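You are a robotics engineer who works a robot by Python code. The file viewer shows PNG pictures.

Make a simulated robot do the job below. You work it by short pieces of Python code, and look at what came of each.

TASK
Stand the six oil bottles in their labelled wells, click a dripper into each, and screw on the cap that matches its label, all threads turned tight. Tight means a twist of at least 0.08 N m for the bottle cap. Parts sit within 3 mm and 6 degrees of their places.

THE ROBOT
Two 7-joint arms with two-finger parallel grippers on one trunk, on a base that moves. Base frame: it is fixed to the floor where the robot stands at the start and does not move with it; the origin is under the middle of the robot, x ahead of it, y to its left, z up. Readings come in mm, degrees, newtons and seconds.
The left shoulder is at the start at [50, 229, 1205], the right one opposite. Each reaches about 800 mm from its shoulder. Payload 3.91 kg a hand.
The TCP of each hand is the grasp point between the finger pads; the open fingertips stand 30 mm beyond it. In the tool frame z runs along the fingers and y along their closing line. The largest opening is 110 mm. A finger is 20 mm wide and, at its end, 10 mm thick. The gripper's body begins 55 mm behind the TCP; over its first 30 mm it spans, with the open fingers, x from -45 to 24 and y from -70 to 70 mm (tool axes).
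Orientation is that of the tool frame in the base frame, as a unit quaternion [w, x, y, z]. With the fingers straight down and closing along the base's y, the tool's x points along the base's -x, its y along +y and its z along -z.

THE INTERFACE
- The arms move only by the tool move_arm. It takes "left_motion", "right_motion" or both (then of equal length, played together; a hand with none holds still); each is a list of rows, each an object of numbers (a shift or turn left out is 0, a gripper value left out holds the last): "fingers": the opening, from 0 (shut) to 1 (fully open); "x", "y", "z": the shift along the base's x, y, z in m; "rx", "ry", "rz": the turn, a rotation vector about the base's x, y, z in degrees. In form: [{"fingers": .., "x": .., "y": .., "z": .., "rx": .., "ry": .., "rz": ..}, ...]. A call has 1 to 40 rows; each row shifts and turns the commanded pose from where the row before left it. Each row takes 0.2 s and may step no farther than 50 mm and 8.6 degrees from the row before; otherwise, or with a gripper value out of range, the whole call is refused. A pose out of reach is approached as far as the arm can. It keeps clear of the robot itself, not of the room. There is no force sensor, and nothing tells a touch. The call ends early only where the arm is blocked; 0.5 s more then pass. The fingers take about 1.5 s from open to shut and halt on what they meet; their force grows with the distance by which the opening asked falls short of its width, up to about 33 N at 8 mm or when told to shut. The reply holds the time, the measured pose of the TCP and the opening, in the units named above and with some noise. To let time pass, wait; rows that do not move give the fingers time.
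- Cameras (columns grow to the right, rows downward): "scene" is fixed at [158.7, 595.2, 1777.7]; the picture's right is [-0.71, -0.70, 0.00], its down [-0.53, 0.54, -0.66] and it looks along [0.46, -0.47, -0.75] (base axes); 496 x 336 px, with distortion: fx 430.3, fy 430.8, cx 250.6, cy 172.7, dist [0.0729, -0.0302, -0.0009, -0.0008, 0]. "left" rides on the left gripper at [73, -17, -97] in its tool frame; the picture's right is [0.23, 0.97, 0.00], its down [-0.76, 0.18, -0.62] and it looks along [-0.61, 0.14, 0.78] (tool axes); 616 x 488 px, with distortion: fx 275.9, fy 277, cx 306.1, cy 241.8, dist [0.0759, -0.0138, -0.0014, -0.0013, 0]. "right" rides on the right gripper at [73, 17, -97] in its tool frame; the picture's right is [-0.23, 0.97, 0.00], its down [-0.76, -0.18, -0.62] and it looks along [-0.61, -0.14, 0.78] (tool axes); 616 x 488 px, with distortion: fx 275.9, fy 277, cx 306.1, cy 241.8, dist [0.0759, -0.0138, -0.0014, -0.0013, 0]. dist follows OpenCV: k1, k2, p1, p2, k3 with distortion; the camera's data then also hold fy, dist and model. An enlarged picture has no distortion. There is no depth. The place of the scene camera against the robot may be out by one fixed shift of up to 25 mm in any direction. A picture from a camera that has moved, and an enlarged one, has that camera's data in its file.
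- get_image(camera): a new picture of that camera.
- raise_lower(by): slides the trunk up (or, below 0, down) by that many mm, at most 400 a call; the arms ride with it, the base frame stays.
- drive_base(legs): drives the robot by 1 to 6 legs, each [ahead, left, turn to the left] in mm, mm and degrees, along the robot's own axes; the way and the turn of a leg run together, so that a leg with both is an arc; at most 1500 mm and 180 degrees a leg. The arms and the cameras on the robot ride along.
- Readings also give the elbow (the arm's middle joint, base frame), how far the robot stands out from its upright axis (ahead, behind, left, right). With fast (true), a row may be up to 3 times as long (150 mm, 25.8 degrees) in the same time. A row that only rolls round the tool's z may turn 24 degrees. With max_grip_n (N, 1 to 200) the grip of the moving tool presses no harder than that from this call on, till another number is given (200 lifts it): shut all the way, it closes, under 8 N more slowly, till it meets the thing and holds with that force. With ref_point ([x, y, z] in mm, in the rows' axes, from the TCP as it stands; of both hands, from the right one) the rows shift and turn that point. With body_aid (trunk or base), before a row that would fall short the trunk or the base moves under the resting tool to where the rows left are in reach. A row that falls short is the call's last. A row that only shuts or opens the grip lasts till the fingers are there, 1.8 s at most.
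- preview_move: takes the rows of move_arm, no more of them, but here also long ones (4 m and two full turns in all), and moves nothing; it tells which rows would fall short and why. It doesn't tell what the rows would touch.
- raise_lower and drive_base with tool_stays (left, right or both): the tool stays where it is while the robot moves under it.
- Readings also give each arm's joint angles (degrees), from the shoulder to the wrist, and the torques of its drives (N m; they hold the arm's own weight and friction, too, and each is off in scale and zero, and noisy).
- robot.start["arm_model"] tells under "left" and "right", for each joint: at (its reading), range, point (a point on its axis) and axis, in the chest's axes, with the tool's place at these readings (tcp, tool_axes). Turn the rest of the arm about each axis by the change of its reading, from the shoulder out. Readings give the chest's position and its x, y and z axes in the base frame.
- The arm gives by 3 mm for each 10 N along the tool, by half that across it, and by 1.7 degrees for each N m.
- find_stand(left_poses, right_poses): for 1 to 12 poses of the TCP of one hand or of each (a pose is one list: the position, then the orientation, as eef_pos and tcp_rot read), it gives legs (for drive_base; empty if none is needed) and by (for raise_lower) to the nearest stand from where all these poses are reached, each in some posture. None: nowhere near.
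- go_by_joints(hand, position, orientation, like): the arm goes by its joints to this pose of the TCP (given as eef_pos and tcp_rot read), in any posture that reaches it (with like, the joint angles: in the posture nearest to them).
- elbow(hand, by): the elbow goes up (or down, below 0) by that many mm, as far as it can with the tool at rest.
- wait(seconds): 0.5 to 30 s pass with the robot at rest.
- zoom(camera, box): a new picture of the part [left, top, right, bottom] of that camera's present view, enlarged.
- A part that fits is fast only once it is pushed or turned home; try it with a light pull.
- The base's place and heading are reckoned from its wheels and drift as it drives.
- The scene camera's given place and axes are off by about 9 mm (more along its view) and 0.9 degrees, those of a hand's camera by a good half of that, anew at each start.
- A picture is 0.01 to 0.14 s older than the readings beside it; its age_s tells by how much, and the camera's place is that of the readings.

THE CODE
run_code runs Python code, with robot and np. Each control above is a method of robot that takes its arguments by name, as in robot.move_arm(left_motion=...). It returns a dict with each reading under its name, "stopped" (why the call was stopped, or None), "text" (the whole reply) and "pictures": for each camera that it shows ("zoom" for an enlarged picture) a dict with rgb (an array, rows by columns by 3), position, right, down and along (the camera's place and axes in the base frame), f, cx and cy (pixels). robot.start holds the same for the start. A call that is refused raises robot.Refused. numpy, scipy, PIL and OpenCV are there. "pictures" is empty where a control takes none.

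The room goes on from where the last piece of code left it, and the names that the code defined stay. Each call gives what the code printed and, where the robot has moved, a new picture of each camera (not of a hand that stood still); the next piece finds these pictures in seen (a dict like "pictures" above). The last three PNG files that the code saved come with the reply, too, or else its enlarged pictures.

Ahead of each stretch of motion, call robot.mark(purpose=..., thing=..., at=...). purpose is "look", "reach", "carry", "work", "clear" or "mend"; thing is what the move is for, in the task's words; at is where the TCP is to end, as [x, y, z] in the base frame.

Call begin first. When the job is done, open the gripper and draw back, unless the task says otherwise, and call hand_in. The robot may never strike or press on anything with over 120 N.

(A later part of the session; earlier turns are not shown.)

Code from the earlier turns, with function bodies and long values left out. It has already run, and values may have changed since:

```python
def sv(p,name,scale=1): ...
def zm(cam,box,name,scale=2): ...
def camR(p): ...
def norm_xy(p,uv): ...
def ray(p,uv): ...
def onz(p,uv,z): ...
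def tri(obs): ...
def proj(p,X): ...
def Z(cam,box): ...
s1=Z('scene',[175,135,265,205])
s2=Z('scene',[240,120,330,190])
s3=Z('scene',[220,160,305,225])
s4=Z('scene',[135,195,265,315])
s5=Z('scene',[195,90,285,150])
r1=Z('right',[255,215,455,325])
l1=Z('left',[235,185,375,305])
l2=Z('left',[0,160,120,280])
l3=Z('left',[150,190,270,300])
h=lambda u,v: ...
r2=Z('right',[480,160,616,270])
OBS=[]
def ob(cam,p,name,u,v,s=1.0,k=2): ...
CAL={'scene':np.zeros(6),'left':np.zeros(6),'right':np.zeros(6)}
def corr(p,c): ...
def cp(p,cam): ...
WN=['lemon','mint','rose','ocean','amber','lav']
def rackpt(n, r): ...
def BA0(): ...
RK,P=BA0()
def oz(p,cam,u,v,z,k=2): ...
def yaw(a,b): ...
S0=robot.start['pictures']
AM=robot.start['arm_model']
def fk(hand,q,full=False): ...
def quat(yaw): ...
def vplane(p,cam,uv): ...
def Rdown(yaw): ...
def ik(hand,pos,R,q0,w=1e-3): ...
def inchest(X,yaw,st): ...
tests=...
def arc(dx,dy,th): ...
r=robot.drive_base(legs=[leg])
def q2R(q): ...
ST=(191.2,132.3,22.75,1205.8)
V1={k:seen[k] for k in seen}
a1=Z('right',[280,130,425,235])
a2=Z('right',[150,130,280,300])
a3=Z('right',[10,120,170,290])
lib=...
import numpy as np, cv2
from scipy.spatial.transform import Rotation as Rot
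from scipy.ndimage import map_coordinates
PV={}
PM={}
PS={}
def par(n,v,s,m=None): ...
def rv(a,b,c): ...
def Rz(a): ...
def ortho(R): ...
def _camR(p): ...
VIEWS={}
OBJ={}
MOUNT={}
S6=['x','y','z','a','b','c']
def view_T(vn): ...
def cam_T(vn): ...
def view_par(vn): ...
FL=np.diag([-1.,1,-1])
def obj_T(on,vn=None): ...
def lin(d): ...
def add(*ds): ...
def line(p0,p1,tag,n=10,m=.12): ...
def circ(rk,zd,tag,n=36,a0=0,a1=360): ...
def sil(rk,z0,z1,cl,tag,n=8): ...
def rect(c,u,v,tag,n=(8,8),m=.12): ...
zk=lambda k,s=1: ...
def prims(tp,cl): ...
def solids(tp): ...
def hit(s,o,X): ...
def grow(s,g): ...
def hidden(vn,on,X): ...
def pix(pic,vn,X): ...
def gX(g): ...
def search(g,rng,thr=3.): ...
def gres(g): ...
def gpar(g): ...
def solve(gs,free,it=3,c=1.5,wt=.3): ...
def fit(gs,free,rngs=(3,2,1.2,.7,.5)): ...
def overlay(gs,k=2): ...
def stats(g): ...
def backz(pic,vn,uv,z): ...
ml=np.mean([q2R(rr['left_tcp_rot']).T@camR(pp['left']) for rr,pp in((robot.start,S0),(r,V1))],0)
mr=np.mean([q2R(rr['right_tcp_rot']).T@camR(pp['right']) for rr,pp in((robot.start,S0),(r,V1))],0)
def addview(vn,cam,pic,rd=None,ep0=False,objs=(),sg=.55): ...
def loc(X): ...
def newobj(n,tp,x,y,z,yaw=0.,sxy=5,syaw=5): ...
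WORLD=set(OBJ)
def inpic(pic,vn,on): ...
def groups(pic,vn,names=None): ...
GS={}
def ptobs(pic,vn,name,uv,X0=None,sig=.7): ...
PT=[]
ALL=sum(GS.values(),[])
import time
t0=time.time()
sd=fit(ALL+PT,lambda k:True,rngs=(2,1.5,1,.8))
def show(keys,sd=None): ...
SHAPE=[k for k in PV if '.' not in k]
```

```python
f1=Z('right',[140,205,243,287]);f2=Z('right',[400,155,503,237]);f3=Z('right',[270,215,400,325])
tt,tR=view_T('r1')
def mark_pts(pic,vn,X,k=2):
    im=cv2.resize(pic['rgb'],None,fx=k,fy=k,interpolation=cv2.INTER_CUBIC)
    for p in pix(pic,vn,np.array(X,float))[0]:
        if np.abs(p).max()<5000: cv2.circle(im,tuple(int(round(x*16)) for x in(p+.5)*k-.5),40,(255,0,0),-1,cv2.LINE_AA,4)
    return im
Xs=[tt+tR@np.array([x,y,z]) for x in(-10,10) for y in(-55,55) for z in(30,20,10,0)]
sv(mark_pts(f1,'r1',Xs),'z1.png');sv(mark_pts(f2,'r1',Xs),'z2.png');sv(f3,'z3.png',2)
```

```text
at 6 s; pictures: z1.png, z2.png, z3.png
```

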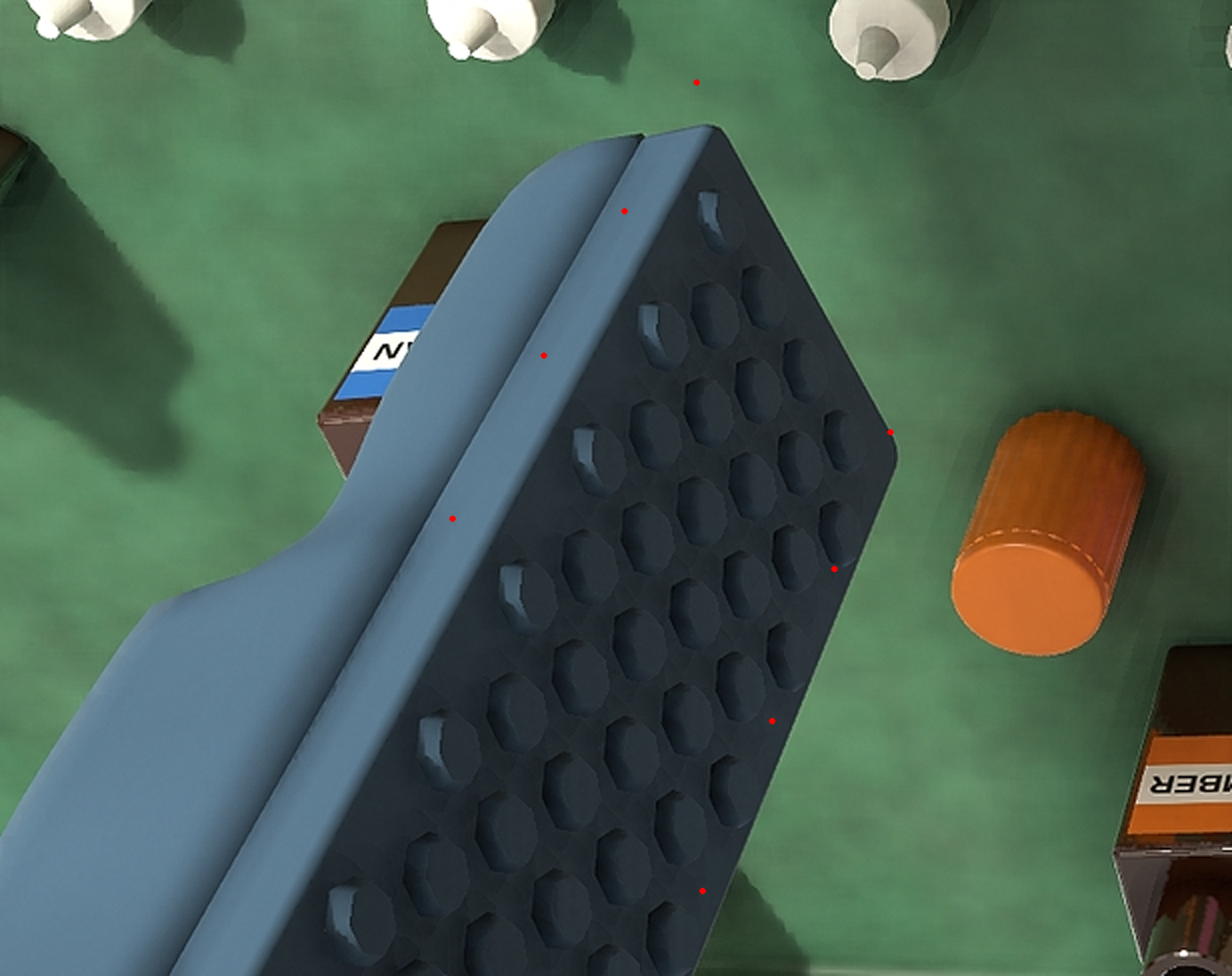

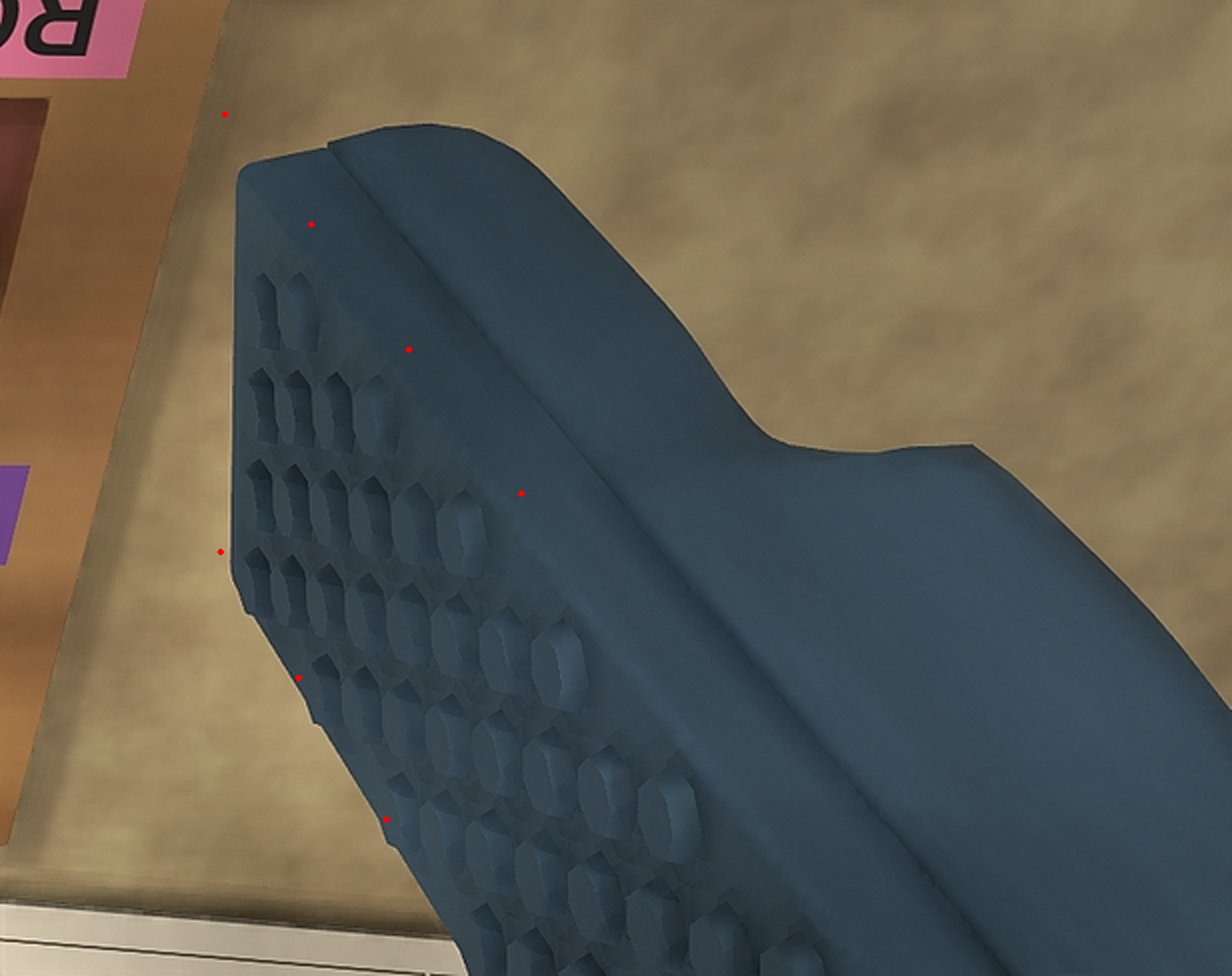

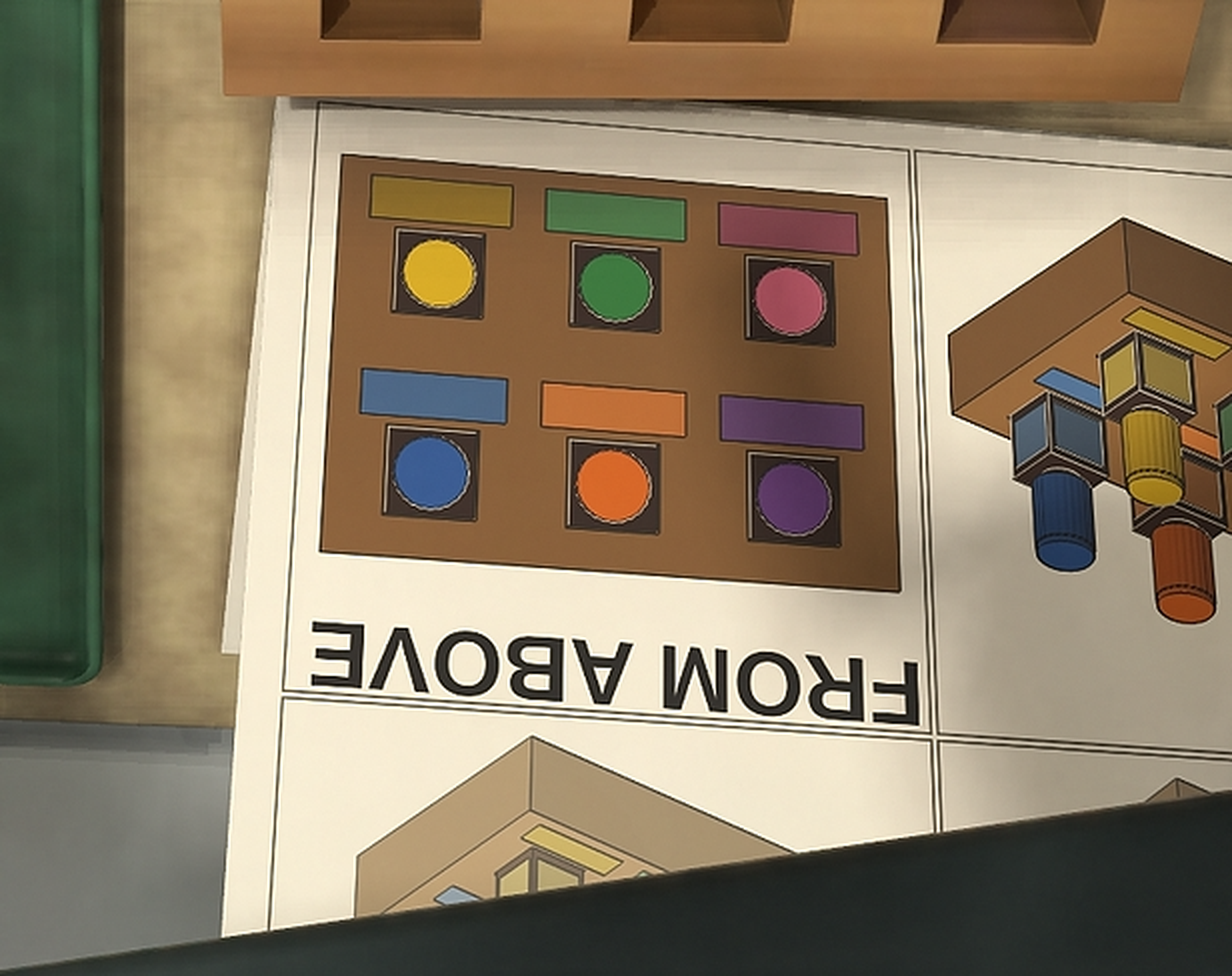

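```python
OBJ['H']=dict(type='pt',p=[0.]*6,held=True)
par('padw',9.5,.5);par('pady',55.3,.4);par('padz',29.8,.4)
def padobs(pic,vn,sx,sy,uv): return dict(view=vn,obj='H',pic=pic,pts=True,m=np.array([uv]),sig=.7,ppm=1,C={'padw':np.array([[-sx,0,0.]]),'pady':np.array([[0,sy,0.]]),'padz':np.array([[0,0,-1.]])})
PT+=[padobs(f1,'r1',1,-1,h(718,123)),padobs(f1,'r1',-1,-1,h(901,453)),padobs(f2,'r1',1,1,h(237,167)),padobs(f2,'r1',-1,1,h(231,577))]
sd=fit(ALL+PT,lambda k:True,rngs=(3,.8,.6))
def show(keys,sd=None): print(', '.join('%s=%.2f'%(k,PV[k])+('(%.2f)'%sd[k] if sd and k in sd else '') for k in keys))
show(SHAPE+['padw','pady','padz'],sd); show([c+'.'+k for c in('right',) for k in S6+['f']]+['ep.x','ep.y','ep.c'],sd)
print([gres(g) for g in PT[-4:]])
for n in sorted(WORLD): show([k for k in OBJ[n]['p'] if isinstance(k,str) and '.' in k],sd)
def vray(pic,vn,uv):
    t,R=cam_T(vn); n=norm_xy(pic,uv)[0]; d=R@[n[0],n[1],1.]; return t,d/np.linalg.norm(d)
o,d1_=vray(f3,'r1',h(274,100));_,d2_=vray(f3,'r1',h(222,935)); npl=np.cross(d1_,d2_)
for uv in((137,109),(165,165),(195,222)):
    t,d=vray(S0['scene'],'sc',uv); print('sheet edge',t+d*((o-t)@npl)/(d@npl))
zt=PV['zm']-2
print('sheet rear foot',backz(f3,'r1',h(223,652),zt),'bench back',backz(f3,'r1',h(100,724),zt),backz(s5,'sc',h(520,46),zt))
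```

```text
px=72.04(0.19), py=62.00(0.17), w=31.95(0.09), lo=26.85(0.10), lh=16.01(0.07), lw=50.00(0.15), lz=0.44(0.10), zr=937.55(1.20), zm=898.36(1.29), zd=908.22(1.27), bw=29.02(0.16), bws=28.64(0.10), bh=52.18(0.20), bn=70.83(0.21), nr=5.28(0.03), br=5.26(0.03), blo=0.57(0.08), blz=37.04(0.15), blw=25.18(0.11), blh=24.28(0.11), bwh=9.90(0.10), cr=12.93(0.05), ct=12.43(0.11), ch=34.96(0.19), fr=8.04(0.04), fh=8.28(0.14), padw=9.52(0.09), pady=55.14(0.34), padz=29.77(0.39)
right.x=-1.11(0.22), right.y=-2.79(0.31), right.z=1.67(0.92), right.a=0.32(0.07), right.b=0.09(0.07), right.c=0.15(0.05), right.f=0.01(0.08), ep.x=-1.29(1.04), ep.y=-2.14(1.23), ep.c=0.18(0.10)
[array([0.28, 0.27]), array([-0.5 , -0.27]), array([-0.11, -0.5 ]), array([0.14, 0.28])]
Bamber.x=828.93(1.05), Bamber.y=130.34(0.71), Bamber.c=11.49(0.34)
Blav.x=613.27(0.81), Blav.y=-159.24(0.97), Blav.c=-33.61(0.22)
Blemon.x=743.28(0.94), Blemon.y=-90.58(0.89), Blemon.c=-29.32(0.24)
Bmint.x=862.23(1.15), Bmint.y=-46.44(0.92), Bmint.c=-49.88(0.49)
Bocean.x=753.35(0.91), Bocean.y=9.82(0.74), Bocean.c=14.86(0.31)
Brose.x=602.93(0.69), Brose.y=22.51(0.63), Brose.c=-23.22(0.22)
Camber.x=778.76(0.95), Camber.y=95.37(0.68)
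Clav.x=885.64(1.26), Clav.y=-176.60(1.18)
Clemon.x=889.61(1.19), Clemon.y=17.84(0.87)
Cmint.x=668.33(0.91), Cmint.y=-192.83(1.07)
Cocean.x=576.40(0.66), Cocean.y=82.17(0.56)
Crose.x=755.95(0.91), Crose.y=143.70(0.64)
d1.x=675.94(0.78), d1.y=130.29(0.58)
d2.x=682.36(0.79), d2.y=70.63(0.62)
d3.x=688.70(0.81), d3.y=10.96(0.70)
d4.x=695.14(0.85), d4.y=-48.72(0.80)
d5.x=701.49(0.89), d5.y=-108.38(0.91)
d6.x=707.98(0.94), d6.y=-168.09(1.04)
rack.x=603.46(0.73), rack.y=295.93(0.65), rack.c=9.03(0.09)
sheet edge [ 855.11  233.91 1155.4 ]
sheet edge [ 792.04  229.49 1018.21]
sheet edge [709.54 223.44 860.01]
sheet rear foot [894.07 236.19 896.36] bench back [928.69 206.42 896.36] [ 970.41 -204.84  896.36]
at 6 s; pictures: none, as the robot has not moved
```

```python
PV['nr']=8.55
sd=fit(ALL+PT,lambda k:True,rngs=(.7,.6)); show(SHAPE,sd)
CMD={'right':dict(p=np.array([470.9,200.8,1258.1]),yaw=22.8,f=110.),'left':dict(p=np.array([416.3,482.4,1247.2]),yaw=22.75,f=110.)}
LOG=[]
def dense(pts,rad):
    pts=[np.array(p,float) for p in pts]; out=[pts[0]]
    for i in range(1,len(pts)-1):
        a,b,c=pts[i-1:i+2]; rr=rad[i-1] if hasattr(rad,'__len__') else rad
        la=np.linalg.norm((b-a)[:3]);lc=np.linalg.norm((c-b)[:3])
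        ra=min(rr,la*(1 if i==1 else .5));rc=min(rr,lc*(1 if i==len(pts)-2 else .5))
        A=b+(a-b)*ra/max(la,1e-6);C=b+(c-b)*rc/max(lc,1e-6)
        out+=[(1-t)**2*A+2*t*(1-t)*b+t*t*C for t in np.linspace(0,1,15)]
    out.append(pts[-1]); return np.array(out)
def plan(hand,wps,rad=40,v=42,w=7.5,n=None,ease=2.0,vend=None):
    """wps: (x,y,z,yaw,opening_mm[,slow]) ; gives rows and the end state"""
    c=CMD[hand]; pts=[np.r_[c['p'],c['yaw'],c['f']]]+[np.array(p[:5],float) for p in wps]
    D=dense(pts,rad); d=np.diff(D,axis=0)
    cost=np.maximum(np.maximum(np.linalg.norm(d[:,:3],axis=1)/v,np.abs(d[:,3])/w),1e-9); s=np.r_[0,np.cumsum(cost)]; L=s[-1]
    N=n or max(2,int(np.ceil(L+ease))) if L>=ease else (n or max(2,int(np.ceil(2*np.sqrt(L*ease)))))
    ta=min(ease,N/2); t=np.arange(N+1.); vm=L/(N-ta)
    S=np.where(t<ta,.5*vm*t*t/ta,np.where(t>N-ta,L-.5*vm*(N-t)**2/ta,vm*(t-ta/2)))
    Q=np.array([np.interp(S,s,D[:,j]) for j in range(5)]).T; Q[-1]=D[-1]
    rows=[]
    for a,b in zip(Q[:-1],Q[1:]):
        row=dict(x=(b[0]-a[0])/1e3,y=(b[1]-a[1])/1e3,z=(b[2]-a[2])/1e3,rz=b[3]-a[3])
        if abs(b[4]-a[4])>1e-6: row['fingers']=min(1,max(0,b[4]/110))
        rows.append({k:float(x) for k,x in row.items()})
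    return rows,Q
def commit(hand,rows):
    c=CMD[hand]
    for row in rows:
        c['p']=c['p']+[row.get(k,0)*1e3 for k in 'xyz'];c['yaw']+=row.get('rz',0)
        if 'fingers' in row: c['f']=row['fingers']*110
def ypr(q):
    R=q2R(q)@FL; yw=np.degrees(np.arctan2(R[1,0],R[0,0])); return yw,np.degrees([-R[1,2],R[0,2]])
def report(r,hand='right'):
    c=CMD[hand];yw,tl=ypr(r[hand+'_tcp_rot'])
    print('t',r['time_s'],'pos',r[hand+'_eef_pos'],'err',np.array(r[hand+'_eef_pos'])-c['p'],'yaw %.2f err %.2f'%(yw,(yw-c['yaw']+180)%360-180),'tilt',tl,'open',r[hand+'_opening'],'\n   q',r[hand+'_joint angles'],'tau',r[hand+'_joint torques'],'elb',r[hand+'_elbow'],'chest z',r['chest position'][2],'' if not r['stopped'] else 'STOPPED '+str(r['stopped']))
def run(rows,left=None,quiet=False,**kw):
    global last
    a=dict(right_motion=rows) if rows else {}
    if left: a['left_motion']=left
    r=robot.move_arm(**a,**kw)
    if rows: commit('right',rows)
    if left: commit('left',left)
    last=r; LOG.append((dict(CMD['right']),{k:v for k,v in r.items() if k!='pictures'}))
    if not quiet or r['stopped']: report(r)
    if r['stopped']: raise RuntimeError(r['text'])
    return r
def go(wps,**kw): return run(plan('right',wps,**kw)[0])
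def xy(n): return np.array([PV[n+'.x'],PV[n+'.y']])
b=xy('Bocean');yw=PV['Bocean.c']
rowsR,Q=plan('right',[(*b,1110,yw,54),(*b,1024,yw,54)],rad=110); print(Q.round(0))
rowsL,QL=plan('left',[(362,545,1095,22.75,110)],n=len(rowsR))
print(robot.preview_move(right_motion=rowsR,left_motion=rowsL)['text'])
robot.mark(purpose='reach',thing='ocean oil bottle',at=[float(b[0]),float(b[1]),961])
r=run(rowsR,rowsL); report(r,'left'); print(r['stands out'],r['pictures'].keys())
```

```text
px=72.01(0.19), py=61.96(0.17), w=31.93(0.09), lo=26.83(0.10), lh=16.00(0.07), lw=49.97(0.15), lz=0.44(0.10), zr=937.73(1.20), zm=898.59(1.29), zd=908.45(1.27), bw=29.04(0.16), bws=28.65(0.10), bh=52.05(0.20), bn=70.76(0.21), nr=8.57(0.04), br=5.26(0.03), blo=0.56(0.08), blz=37.00(0.16), blw=25.17(0.11), blh=24.27(0.11), bwh=9.90(0.10), cr=12.93(0.05), ct=12.42(0.11), ch=34.94(0.19), fr=8.04(0.04), fh=8.27(0.14)
[[ 471.  201. 1258.   23.  110.]
 [ 478.  196. 1254.   23.  109.]
 [ 501.  180. 1242.   22.  104.]
 [ 531.  160. 1226.   21.   98.]
 [ 561.  140. 1211.   20.   92.]
 [ 592.  119. 1195.   19.   86.]
 [ 622.   99. 1179.   19.   80.]
 [ 652.   78. 1163.   18.   74.]
 [ 682.   58. 1147.   17.   68.]
 [ 710.   39. 1126.   16.   63.]
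 [ 733.   23. 1098.   15.   58.]
 [ 748.   13. 1063.   15.   55.]
 [ 753.   10. 1034.   15.   54.]
 [ 753.   10. 1024.   15.   54.]]
every row is in reach
t 9.4 pos [753.9, 10.1, 1024.4] err [0.62 0.23 0.4 ] yaw 14.93 err 0.06 tilt [ 0.01 -0.11] open 54.2 
   q [95.7, 61.1, -95.6, 97.0, -87.3, 89.1, -136.4] tau [11.08, -0.01, 8.57, 0.07, -0.02, 0.0, 0.03] elb [579.3, -237.2, 1218.1] chest z 1202.2 
t 9.4 pos [363.6, 547.0, 1095.6] err [1.6 2.  0.6] yaw 22.73 err -0.02 tilt [-0.  0.] open 110.0 
   q [-11.5, 114.0, 19.7, 129.8, -67.4, 80.3, -135.6] tau [6.25, 7.35, 4.68, -1.97, -0.04, 0.01, 0.06] elb [80.9, 637.5, 1329.4] chest z 1202.2 
[519.0, 295.0, 583.0, 554.0] dict_keys([])
at 9 s; pictures: scene, right, left
```

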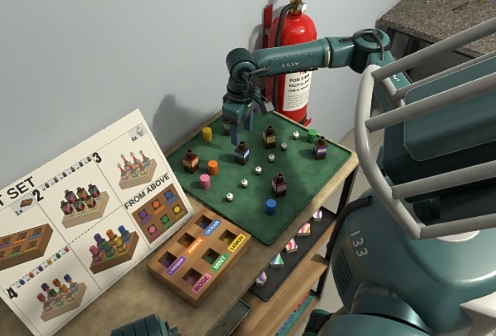

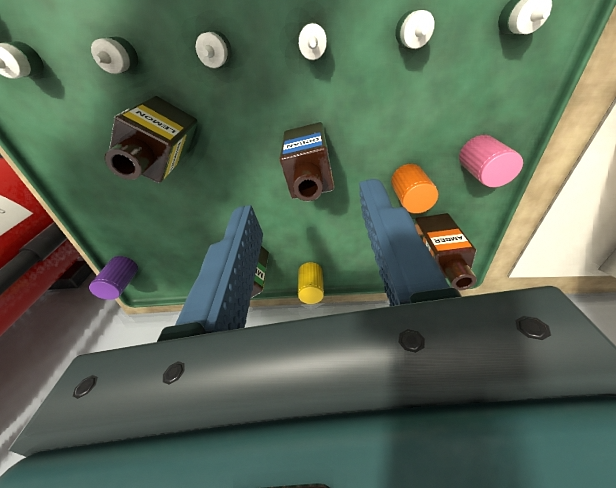

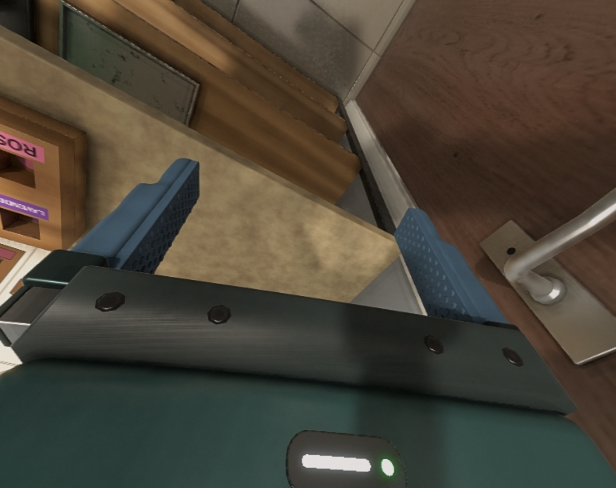

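```python
NV=[1]
EXT={'bottle':(21,0,72),'cap':(14,0,36),'drip':(10,-11,20)}
def boxfor(vn,items,cam='right',mg=6):
    X=[]
    for on in items:
        if isinstance(on,str):
            t,R=obj_T(on,vn); rr,z0,z1=EXT[OBJ[on]['type']]
            X+=[t+R@[rr*np.cos(a),rr*np.sin(a),z] for a in np.arange(8)*np.pi/4 for z in(z0,z1)]
        else: X+=list(np.array(on,float).reshape(-1,3))
    t,R=cam_T(vn); p=dict(S0[cam]);p['position']=t;p['right'],p['down'],p['along']=R.T
    u=proj(p,X);H,W=p['rgb'].shape[:2]
    lo=np.clip(u.min(0)-mg,0,[W,H]);hi=np.clip(u.max(0)+mg,0,[W,H])
    if (hi-lo).min()<12: return None
    c=(lo+hi)/2; hw=np.maximum((hi-lo)/2,[W/12,H/12]); c=np.clip(c,hw,np.array([W,H])-hw)
    return [int(v) for v in np.r_[np.floor(c-hw),np.minimum(np.ceil(c+hw),[W,H])]]
HELD=[None]
def newview():
    NV[0]+=1; vn='v%d'%NV[0]; p=robot.get_image(camera='right')['pictures']['right']
    addview(vn,'right',p,last,objs=list(WORLD)+([HELD[0]] if HELD[0] else [])); VIEWS[vn]['cmd']=dict(CMD['right']); return vn
def shot(vn,items,names=None,cam='right'):
    bx=boxfor(vn,items,cam)
    if bx is None: return []
    pic=Z(cam,bx); return [dict(view=vn,obj=on,pic=pic) for on in (names or [i for i in items if isinstance(i,str)])]
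COARSE=('neck','bwhite')
def coarse(gs,free,rngs=(3,2,1.2)):
    old=[g.get('skip',()) for g in gs]
    for g,o in zip(gs,old): g['skip']=tuple(o)+COARSE
    fit(gs,free,rngs)
    for g,o in zip(gs,old): g['skip']=o
def montage(ims,name,cols=2):
    H=max(i.shape[0] for i in ims);W=max(i.shape[1] for i in ims);rows=(len(ims)+cols-1)//cols
    M=np.zeros((rows*H,cols*W,3),np.uint8)
    for k,i in enumerate(ims): M[k//cols*H:k//cols*H+i.shape[0],k%cols*W:k%cols*W+i.shape[1]]=i
    sv(M,name)
vn=newview(); G=[]
for n in('Bocean','Blemon','Bamber','Camber','Crose','Clav','Clemon','d2','d3','d4','d5','d1'): G+=shot(vn,[n])
coarse(G,lambda k:k.startswith(vn+'.') or k=='zm' or k=='zd')
ALL+=G
sd=fit(G,lambda k:k.startswith(vn+'.') or k[0] in 'BCd' and '.' in k,rngs=(1,))
sd=fit(ALL+PT,lambda k:True,rngs=(.8,.6,.5))
show(SHAPE+['padw','pady','padz'],sd); show(['right.'+k for k in S6+['f']]+[vn+'.'+k for k in S6],sd); show(['Bocean.x','Bocean.y','Bocean.c'],sd)
print([stats(g) for g in G])
sv(overlay(G[:1]),'z1.png'); montage([overlay([g],1) for g in (G[1],G[3],G[7],G[9])],'z2.png')
```

```text
px=71.94(0.13), py=61.90(0.11), w=31.90(0.07), lo=26.80(0.09), lh=15.98(0.06), lw=49.92(0.11), lz=0.43(0.11), zr=938.58(0.95), zm=899.60(0.97), zd=909.43(0.96), bw=29.11(0.11), bws=28.67(0.07), bh=52.13(0.14), bn=70.65(0.14), nr=8.64(0.03), br=5.32(0.02), blo=0.55(0.05), blz=37.01(0.11), blw=25.09(0.07), blh=24.18(0.09), bwh=9.85(0.08), cr=12.92(0.03), ct=12.36(0.07), ch=34.87(0.12), fr=8.10(0.02), fh=7.93(0.10), padw=9.51(0.08), pady=55.09(0.32), padz=29.80(0.39)
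right.x=-1.15(0.17), right.y=-2.78(0.29), right.z=1.90(0.87), right.a=0.33(0.05), right.b=0.11(0.06), right.c=0.14(0.05), right.f=-0.03(0.07), v2.x=-0.44(0.44), v2.y=0.15(0.43), v2.z=-0.77(0.42), v2.a=0.02(0.04), v2.b=0.06(0.05), v2.c=0.02(0.05)
Bocean.x=753.23(0.61), Bocean.y=9.93(0.43), Bocean.c=15.04(0.19)
['v2/Bocean n=164 med=0.06 in=0.87', 'v2/Blemon n=223 med=0.04 in=0.96', 'v2/Bamber n=33 med=0.04 in=1.00', 'v2/Camber n=45 med=0.04 in=1.00', 'v2/Crose n=72 med=0.03 in=1.00', 'v2/Clav n=72 med=0.04 in=0.99', 'v2/Clemon n=42 med=0.04 in=1.00', 'v2/d2 n=58 med=0.04 in=1.00', 'v2/d3 n=58 med=0.03 in=1.00', 'v2/d4 n=58 med=0.03 in=1.00', 'v2/d5 n=57 med=0.05 in=1.00', 'v2/d1 n=41 med=0.04 in=1.00']
at 9 s; pictures: z1.png, z2.png
```

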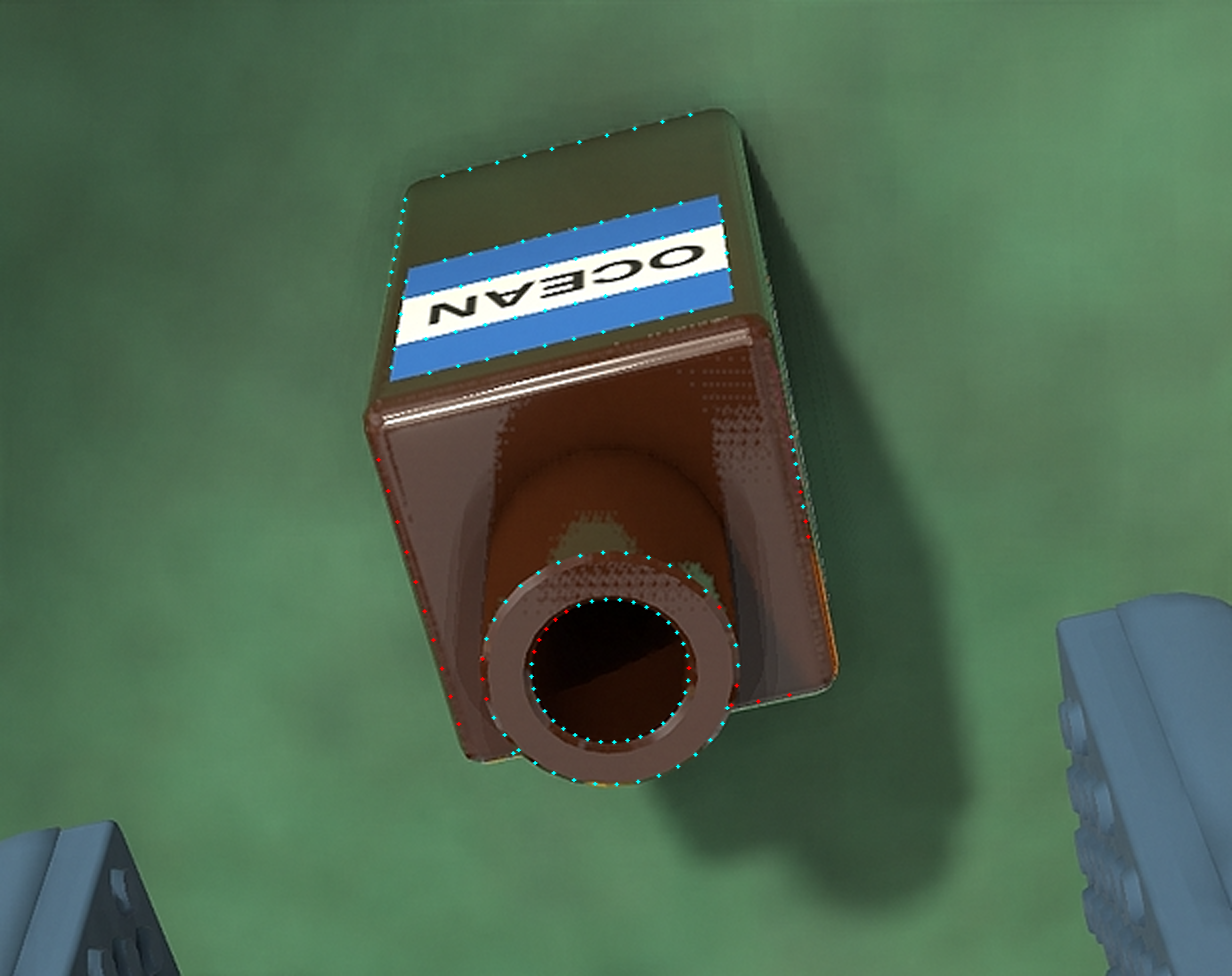

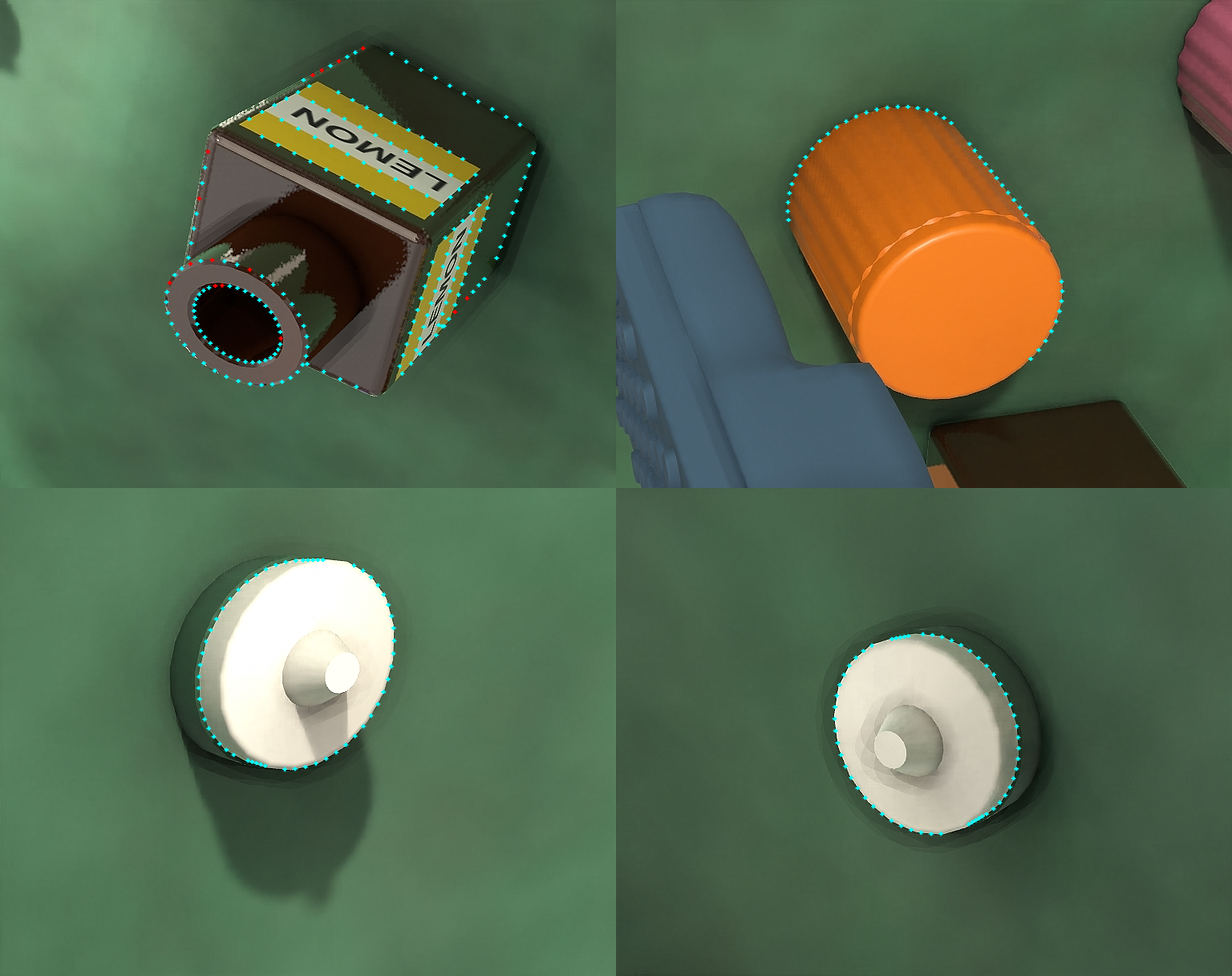

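```python
def vyaw(vn):
    R=view_T(vn)[1]@FL; return np.degrees(np.arctan2(R[1,0],R[0,0]))
def off(vn):
    c=VIEWS[vn]['cmd']; return c['p']-view_T(vn)[0], (c['yaw']-vyaw(vn)+180)%360-180
def grip(n): return run([{'fingers':0.0}],max_grip_n=n)
def opento(mm): return run([{'fingers':mm/110}])
o,oy=off(vn); print(o,oy)
b=xy('Bocean')+o[:2]; yw=PV['Bocean.c']+oy
go([(*b,PV['zm']+62.5+o[2],yw,54)],v=25)
r=grip(15)
vn=newview(); G=shot(vn,['Bocean']); sv(overlay([]+[dict(g,m=[]) for g in G]),'z1.png')
```

```text
[ 0.05  0.13 -0.27] -0.05633452015078433
t 10.8 pos [753.0, 11.1, 962.1] err [-0.27  1.04  0.27] yaw 14.93 err -0.05 tilt [ 0.01 -0.11] open 54.2 
   q [89.8, 60.3, -99.2, 96.3, -91.1, 80.7, -136.1] tau [10.78, 0.53, 8.32, 0.36, -0.05, -0.05, 0.03] elb [584.7, -231.9, 1200.7] chest z 1203.5 
t 12.6 pos [754.1, 9.4, 962.8] err [ 0.83 -0.66  0.97] yaw 14.93 err -0.05 tilt [ 0.01 -0.11] open 29.3 
   q [89.8, 60.4, -99.1, 96.2, -91.1, 80.7, -136.2] tau [10.84, 0.21, 8.28, 0.2, 0.0, -0.05, 0.0] elb [582.6, -230.3, 1198.3] chest z 1203.5
at 13 s; pictures: scene, right, z1.png
```

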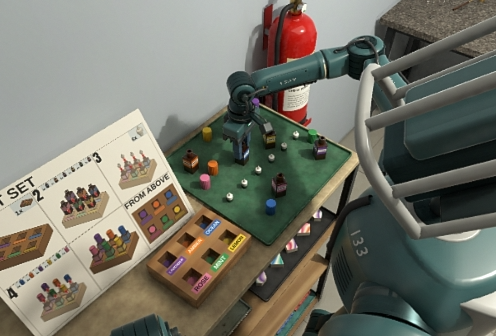

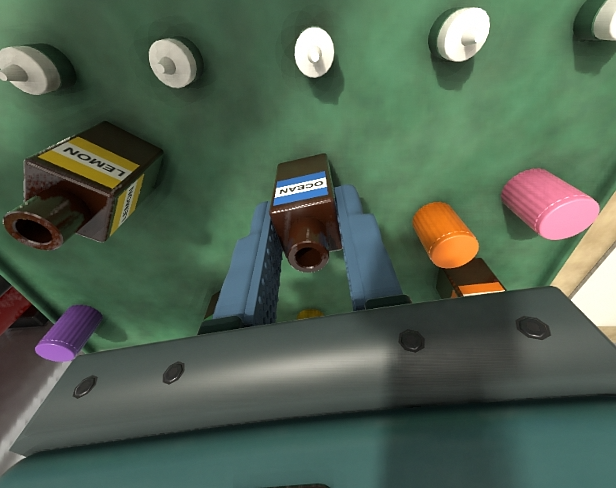

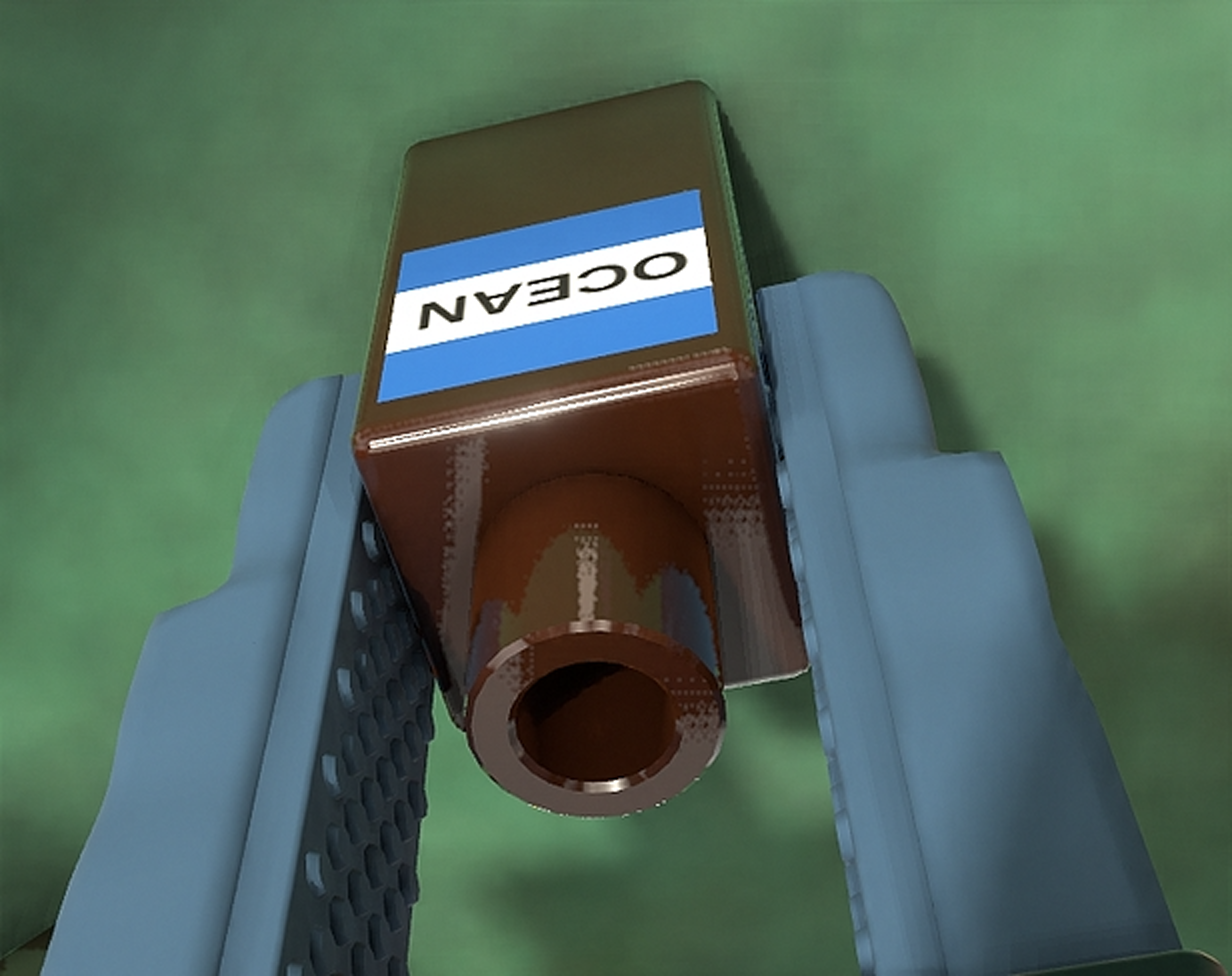

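```python
lib=lib.replace("line({'bws':n/2+t/2,'bh':[0,0,1]},{'bws':n/2-t/2,'bh':[0,0,1]},'shoulder',10)","line({'bwt':n/2+t/2,'bh':[0,0,1]},{'bwt':n/2-t/2,'bh':[0,0,1]},'shoulder',10)")
import re
src=lib[lib.index('def prims'):lib.index('def solids')]; exec(src); par('bwt',29.7,1); SHAPE.append('bwt')
def usecmd(vn,s=.3):
    v=VIEWS[vn]; v['t']=v['cmd']['p'].copy()
    for k in 'xyz': par(vn+'.'+k,0,s)
for v_ in('v2','v3'): usecmd(v_)
_nv=newview
def newview():
    vn=_nv(); usecmd(vn); return vn
NH=[0]
def take(on,vn,st=1.5,sz=.4):
    """the thing now rides with the hand"""
    NH[0]+=1;hn='h%d'%NH[0]; t,R=obj_T(on,vn); tt,tR=view_T(vn);tR=tR@FL
    p=tR.T@(t-tt); Rr=tR.T@R; tp=OBJ[on]['type']
    par(hn+'.x',p[0],1.5);par(hn+'.y',p[1],1.5);par(hn+'.z',p[2],sz);par(hn+'.a',0,st);par(hn+'.b',0,st)
    if tp=='bottle': par(hn+'.c',np.degrees(np.arctan2(Rr[1,0],Rr[0,0])),1)
    OBJ[hn]=dict(type=tp,held=True,p=[hn+'.'+k for k in 'xyzab']+[hn+'.c' if tp=='bottle' else 0.],was=on)
    WORLD.discard(on);HELD[0]=hn; VIEWS[vn]['objs']=list(WORLD)+[hn]; return hn
def hk(hn): return [k for k in OBJ[hn]['p'] if isinstance(k,str)]
G2=[]
for n in('Blemon','Crose','Clav','Camber','d2','d3','d4','d5'): G2+=shot(vn,[n])
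coarse(G2,lambda k:k.startswith(vn+'.'),(1.5,1))
hn=take('Bocean',vn); show(hk(hn)); Gh=shot(vn,[hn]); coarse(Gh,lambda k:k.startswith(hn+'.'),(1.5,1))
ALL+=G2+Gh
sd=fit(ALL+PT,lambda k:True,rngs=(.7,.5))
show(SHAPE+['padw','pady','padz'],sd); show(['right.'+k for k in S6+['f']]+[v+'.'+k for v in('v2','v3') for k in S6],sd); show(hk(hn),sd); print([stats(g) for g in G2+Gh])
def well(n):
    i=WN.index(n); t,R=obj_T('rack'); return t+R@[(i//3-.5)*PV['px'],(i%3-1)*PV['py'],0]
def tcp_for(hn,X,yaw):
    return np.array(X)-Rz(yaw)@[PV[hn+'.x'],PV[hn+'.y'],PV[hn+'.z']]
yw=PV['rack.c']-PV[hn+'.c']; T=tcp_for(hn,well('ocean')+[0,0,14],yw); c=CMD['right']['p']; print(T)
robot.mark(purpose='carry',thing='ocean oil bottle',at=[float(T[0]),float(T[1]),float(T[2]-37)])
r=go([(c[0],c[1],1045,CMD['right']['yaw'],0),(T[0],T[1],1050,yw,0),(*T,yw,0)],rad=[45,30],v=38)
```

```text
h1.x=-0.07, h1.y=-0.49, h1.z=-63.34, h1.a=0.00, h1.b=0.00, h1.c=0.10
px=72.06(0.11), py=62.02(0.09), w=31.96(0.06), lo=26.85(0.08), lh=16.01(0.06), lw=50.02(0.10), lz=0.43(0.11), zr=937.82(0.48), zm=898.70(0.45), zd=908.64(0.46), bw=29.20(0.10), bws=28.76(0.06), bh=52.04(0.17), bn=70.74(0.11), nr=8.71(0.02), br=5.34(0.02), blo=0.55(0.05), blz=37.10(0.09), blw=25.11(0.06), blh=24.19(0.07), bwh=9.83(0.07), cr=12.94(0.02), ct=12.38(0.06), ch=34.93(0.10), fr=8.12(0.02), fh=7.81(0.08), bwt=29.20(0.16), padw=9.52(0.07), pady=55.14(0.22), padz=29.77(0.36)
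right.x=-1.25(0.15), right.y=-2.73(0.23), right.z=1.73(0.47), right.a=0.34(0.04), right.b=0.14(0.05), right.c=0.15(0.05), right.f=-0.04(0.06), v2.x=0.05(0.20), v2.y=-0.22(0.20), v2.z=-0.43(0.20), v2.a=-0.00(0.04), v2.b=0.06(0.04), v2.c=0.00(0.04), v3.x=-0.10(0.20), v3.y=0.23(0.20), v3.z=0.31(0.21), v3.a=0.06(0.04), v3.b=-0.02(0.04), v3.c=0.02(0.04)
h1.x=-0.04(0.29), h1.y=-0.23(0.17), h1.z=-63.35(0.36), h1.a=-0.00(0.13), h1.b=0.05(0.13), h1.c=0.02(0.30)
['v3/Blemon n=224 med=0.04 in=0.96', 'v3/Crose n=72 med=0.03 in=0.99', 'v3/Clav n=33 med=0.06 in=1.00', 'v3/Camber n=58 med=0.02 in=1.00', 'v3/d2 n=58 med=0.04 in=1.00', 'v3/d3 n=58 med=0.03 in=1.00', 'v3/d4 n=58 med=0.04 in=1.00', 'v3/d5 n=53 med=0.04 in=1.00', 'v3/h1 n=143 med=0.02 in=0.96']
[ 648.86  240.59 1015.18]
t 15.4 pos [647.0, 239.7, 1015.6] err [-1.86 -0.89  0.42] yaw 9.18 err 0.17 tilt [-0.11 -0.01] open 29.3 
   q [94.1, 26.7, -95.3, 95.7, -86.8, 86.2, -97.7] tau [13.05, 0.25, 8.79, 0.06, -0.04, -0.09, 0.03] elb [638.1, -62.0, 1225.2] chest z 1205.0
at 15 s; pictures: scene, right, 074_zoom.png, 075_zoom.png, 076_zoom.png
```

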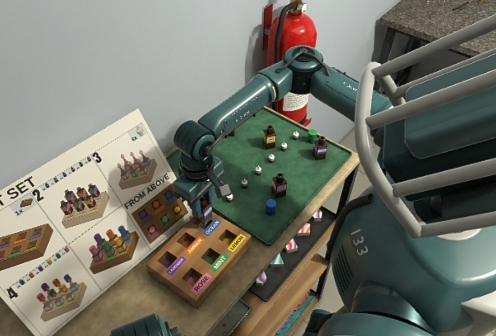

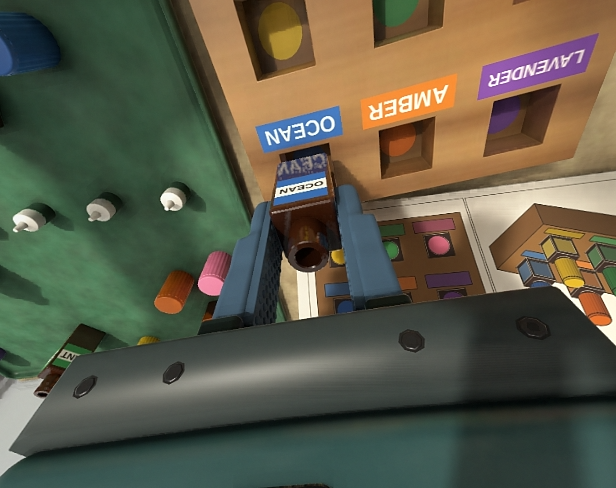

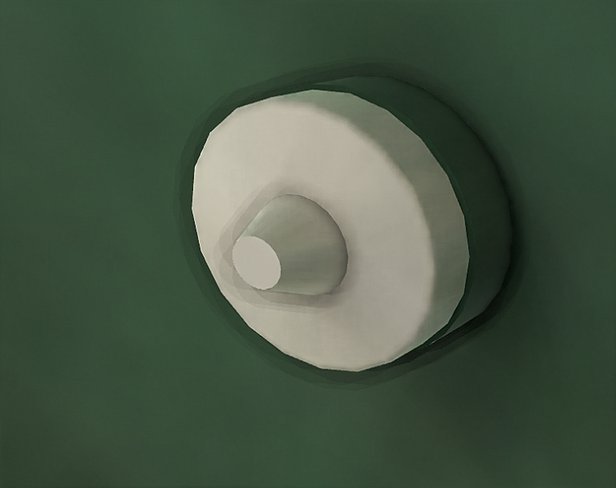

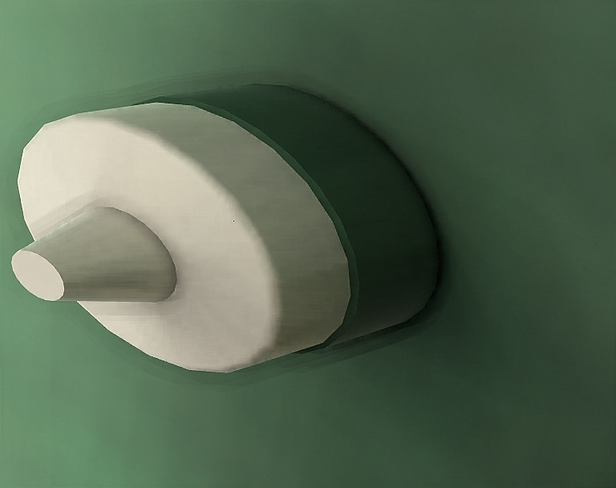

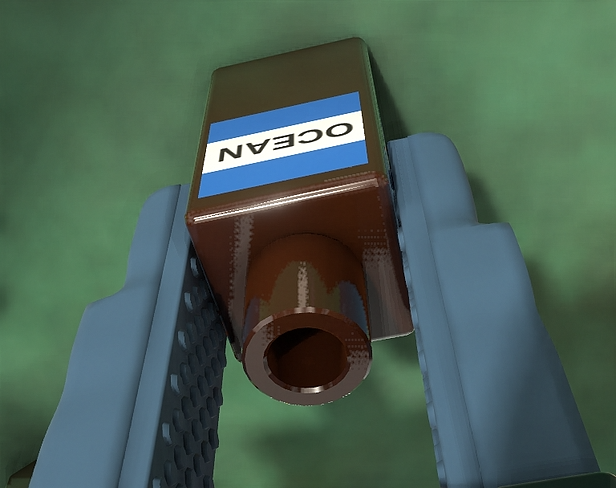

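```python
def wellbox(n):
    W=well(n);R=Rz(PV['rack.c']); return [W+R@[a,b,0] for a in(-36,17) for b in(-26,26)]
vn=newview(); usecmd(vn,.5); Gr=[]
for n in('ocean','amber','lav','lemon'): Gr+=shot(vn,[wellbox(n)],['rack'])
Gh=shot(vn,[hn]); G2=[]
for n in('d1','d2','Crose'): G2+=shot(vn,[n])
coarse(Gr+G2,lambda k:k.startswith(vn+'.'),(3,2,1))
ALL+=Gr+G2+Gh
sd=fit(ALL+PT,lambda k:True,rngs=(.7,.5))
show(SHAPE,sd); show(['right.'+k for k in S6+['f']]+[vn+'.'+k for k in S6]+['rack.x','rack.y','rack.c'],sd); show(hk(hn),sd); print([stats(g) for g in Gr+G2+Gh])
t,R=obj_T(hn,vn); print('bottle - well',t-well('ocean'),'yaw',np.degrees(np.arctan2(R[1,0],R[0,0]))-PV['rack.c'],'axis',np.degrees(R[:2,2]))
sv(overlay([Gr[0]]),'z1.png')
W=well('amber');R=Rz(PV['rack.c']);sv(mark_pts(Gr[1]['pic'],vn,[W+R@[16,b,-d] for b in(-16,0,16) for d in(20,22,24,26)]),'z2.png')
sv(overlay(Gh),'z3.png')
```

```text
px=72.11(0.09), py=62.07(0.08), w=32.00(0.05), lo=26.97(0.06), lh=16.02(0.04), lw=50.05(0.08), lz=0.56(0.08), zr=937.47(0.45), zm=898.47(0.43), zd=908.45(0.43), bw=29.24(0.10), bws=28.78(0.06), bh=52.11(0.17), bn=70.81(0.10), nr=8.72(0.02), br=5.34(0.02), blo=0.55(0.05), blz=37.14(0.09), blw=25.13(0.06), blh=24.21(0.07), bwh=9.83(0.06), cr=12.95(0.02), ct=12.39(0.06), ch=34.96(0.09), fr=8.13(0.02), fh=7.77(0.07), bwt=29.12(0.17)
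right.x=-1.16(0.15), right.y=-2.67(0.23), right.z=1.62(0.46), right.a=0.34(0.04), right.b=0.10(0.05), right.c=0.21(0.05), right.f=-0.04(0.06), v4.x=-1.02(0.28), v4.y=-0.89(0.28), v4.z=1.02(0.20), v4.a=0.03(0.04), v4.b=0.02(0.06), v4.c=0.01(0.04), rack.x=604.14(0.44), rack.y=296.51(0.34), rack.c=8.93(0.06)
h1.x=0.01(0.29), h1.y=-0.26(0.14), h1.z=-63.41(0.36), h1.a=-0.01(0.10), h1.b=0.08(0.10), h1.c=-0.07(0.23)
['v4/rack n=51 med=0.04 in=1.00', 'v4/rack n=84 med=0.02 in=1.00', 'v4/rack n=80 med=0.02 in=1.00', 'v4/rack n=35 med=0.04 in=1.00', 'v4/d1 n=53 med=0.05 in=0.98', 'v4/d2 n=53 med=0.03 in=1.00', 'v4/Crose n=16 med=0.03 in=1.00', 'v4/h1 n=144 med=0.02 in=0.97']
bottle - well [-1.46 -1.44 15.32] yaw 0.15324392804328113 axis [0.02 0.11]
at 15 s; pictures: z1.png, z2.png, z3.png
```

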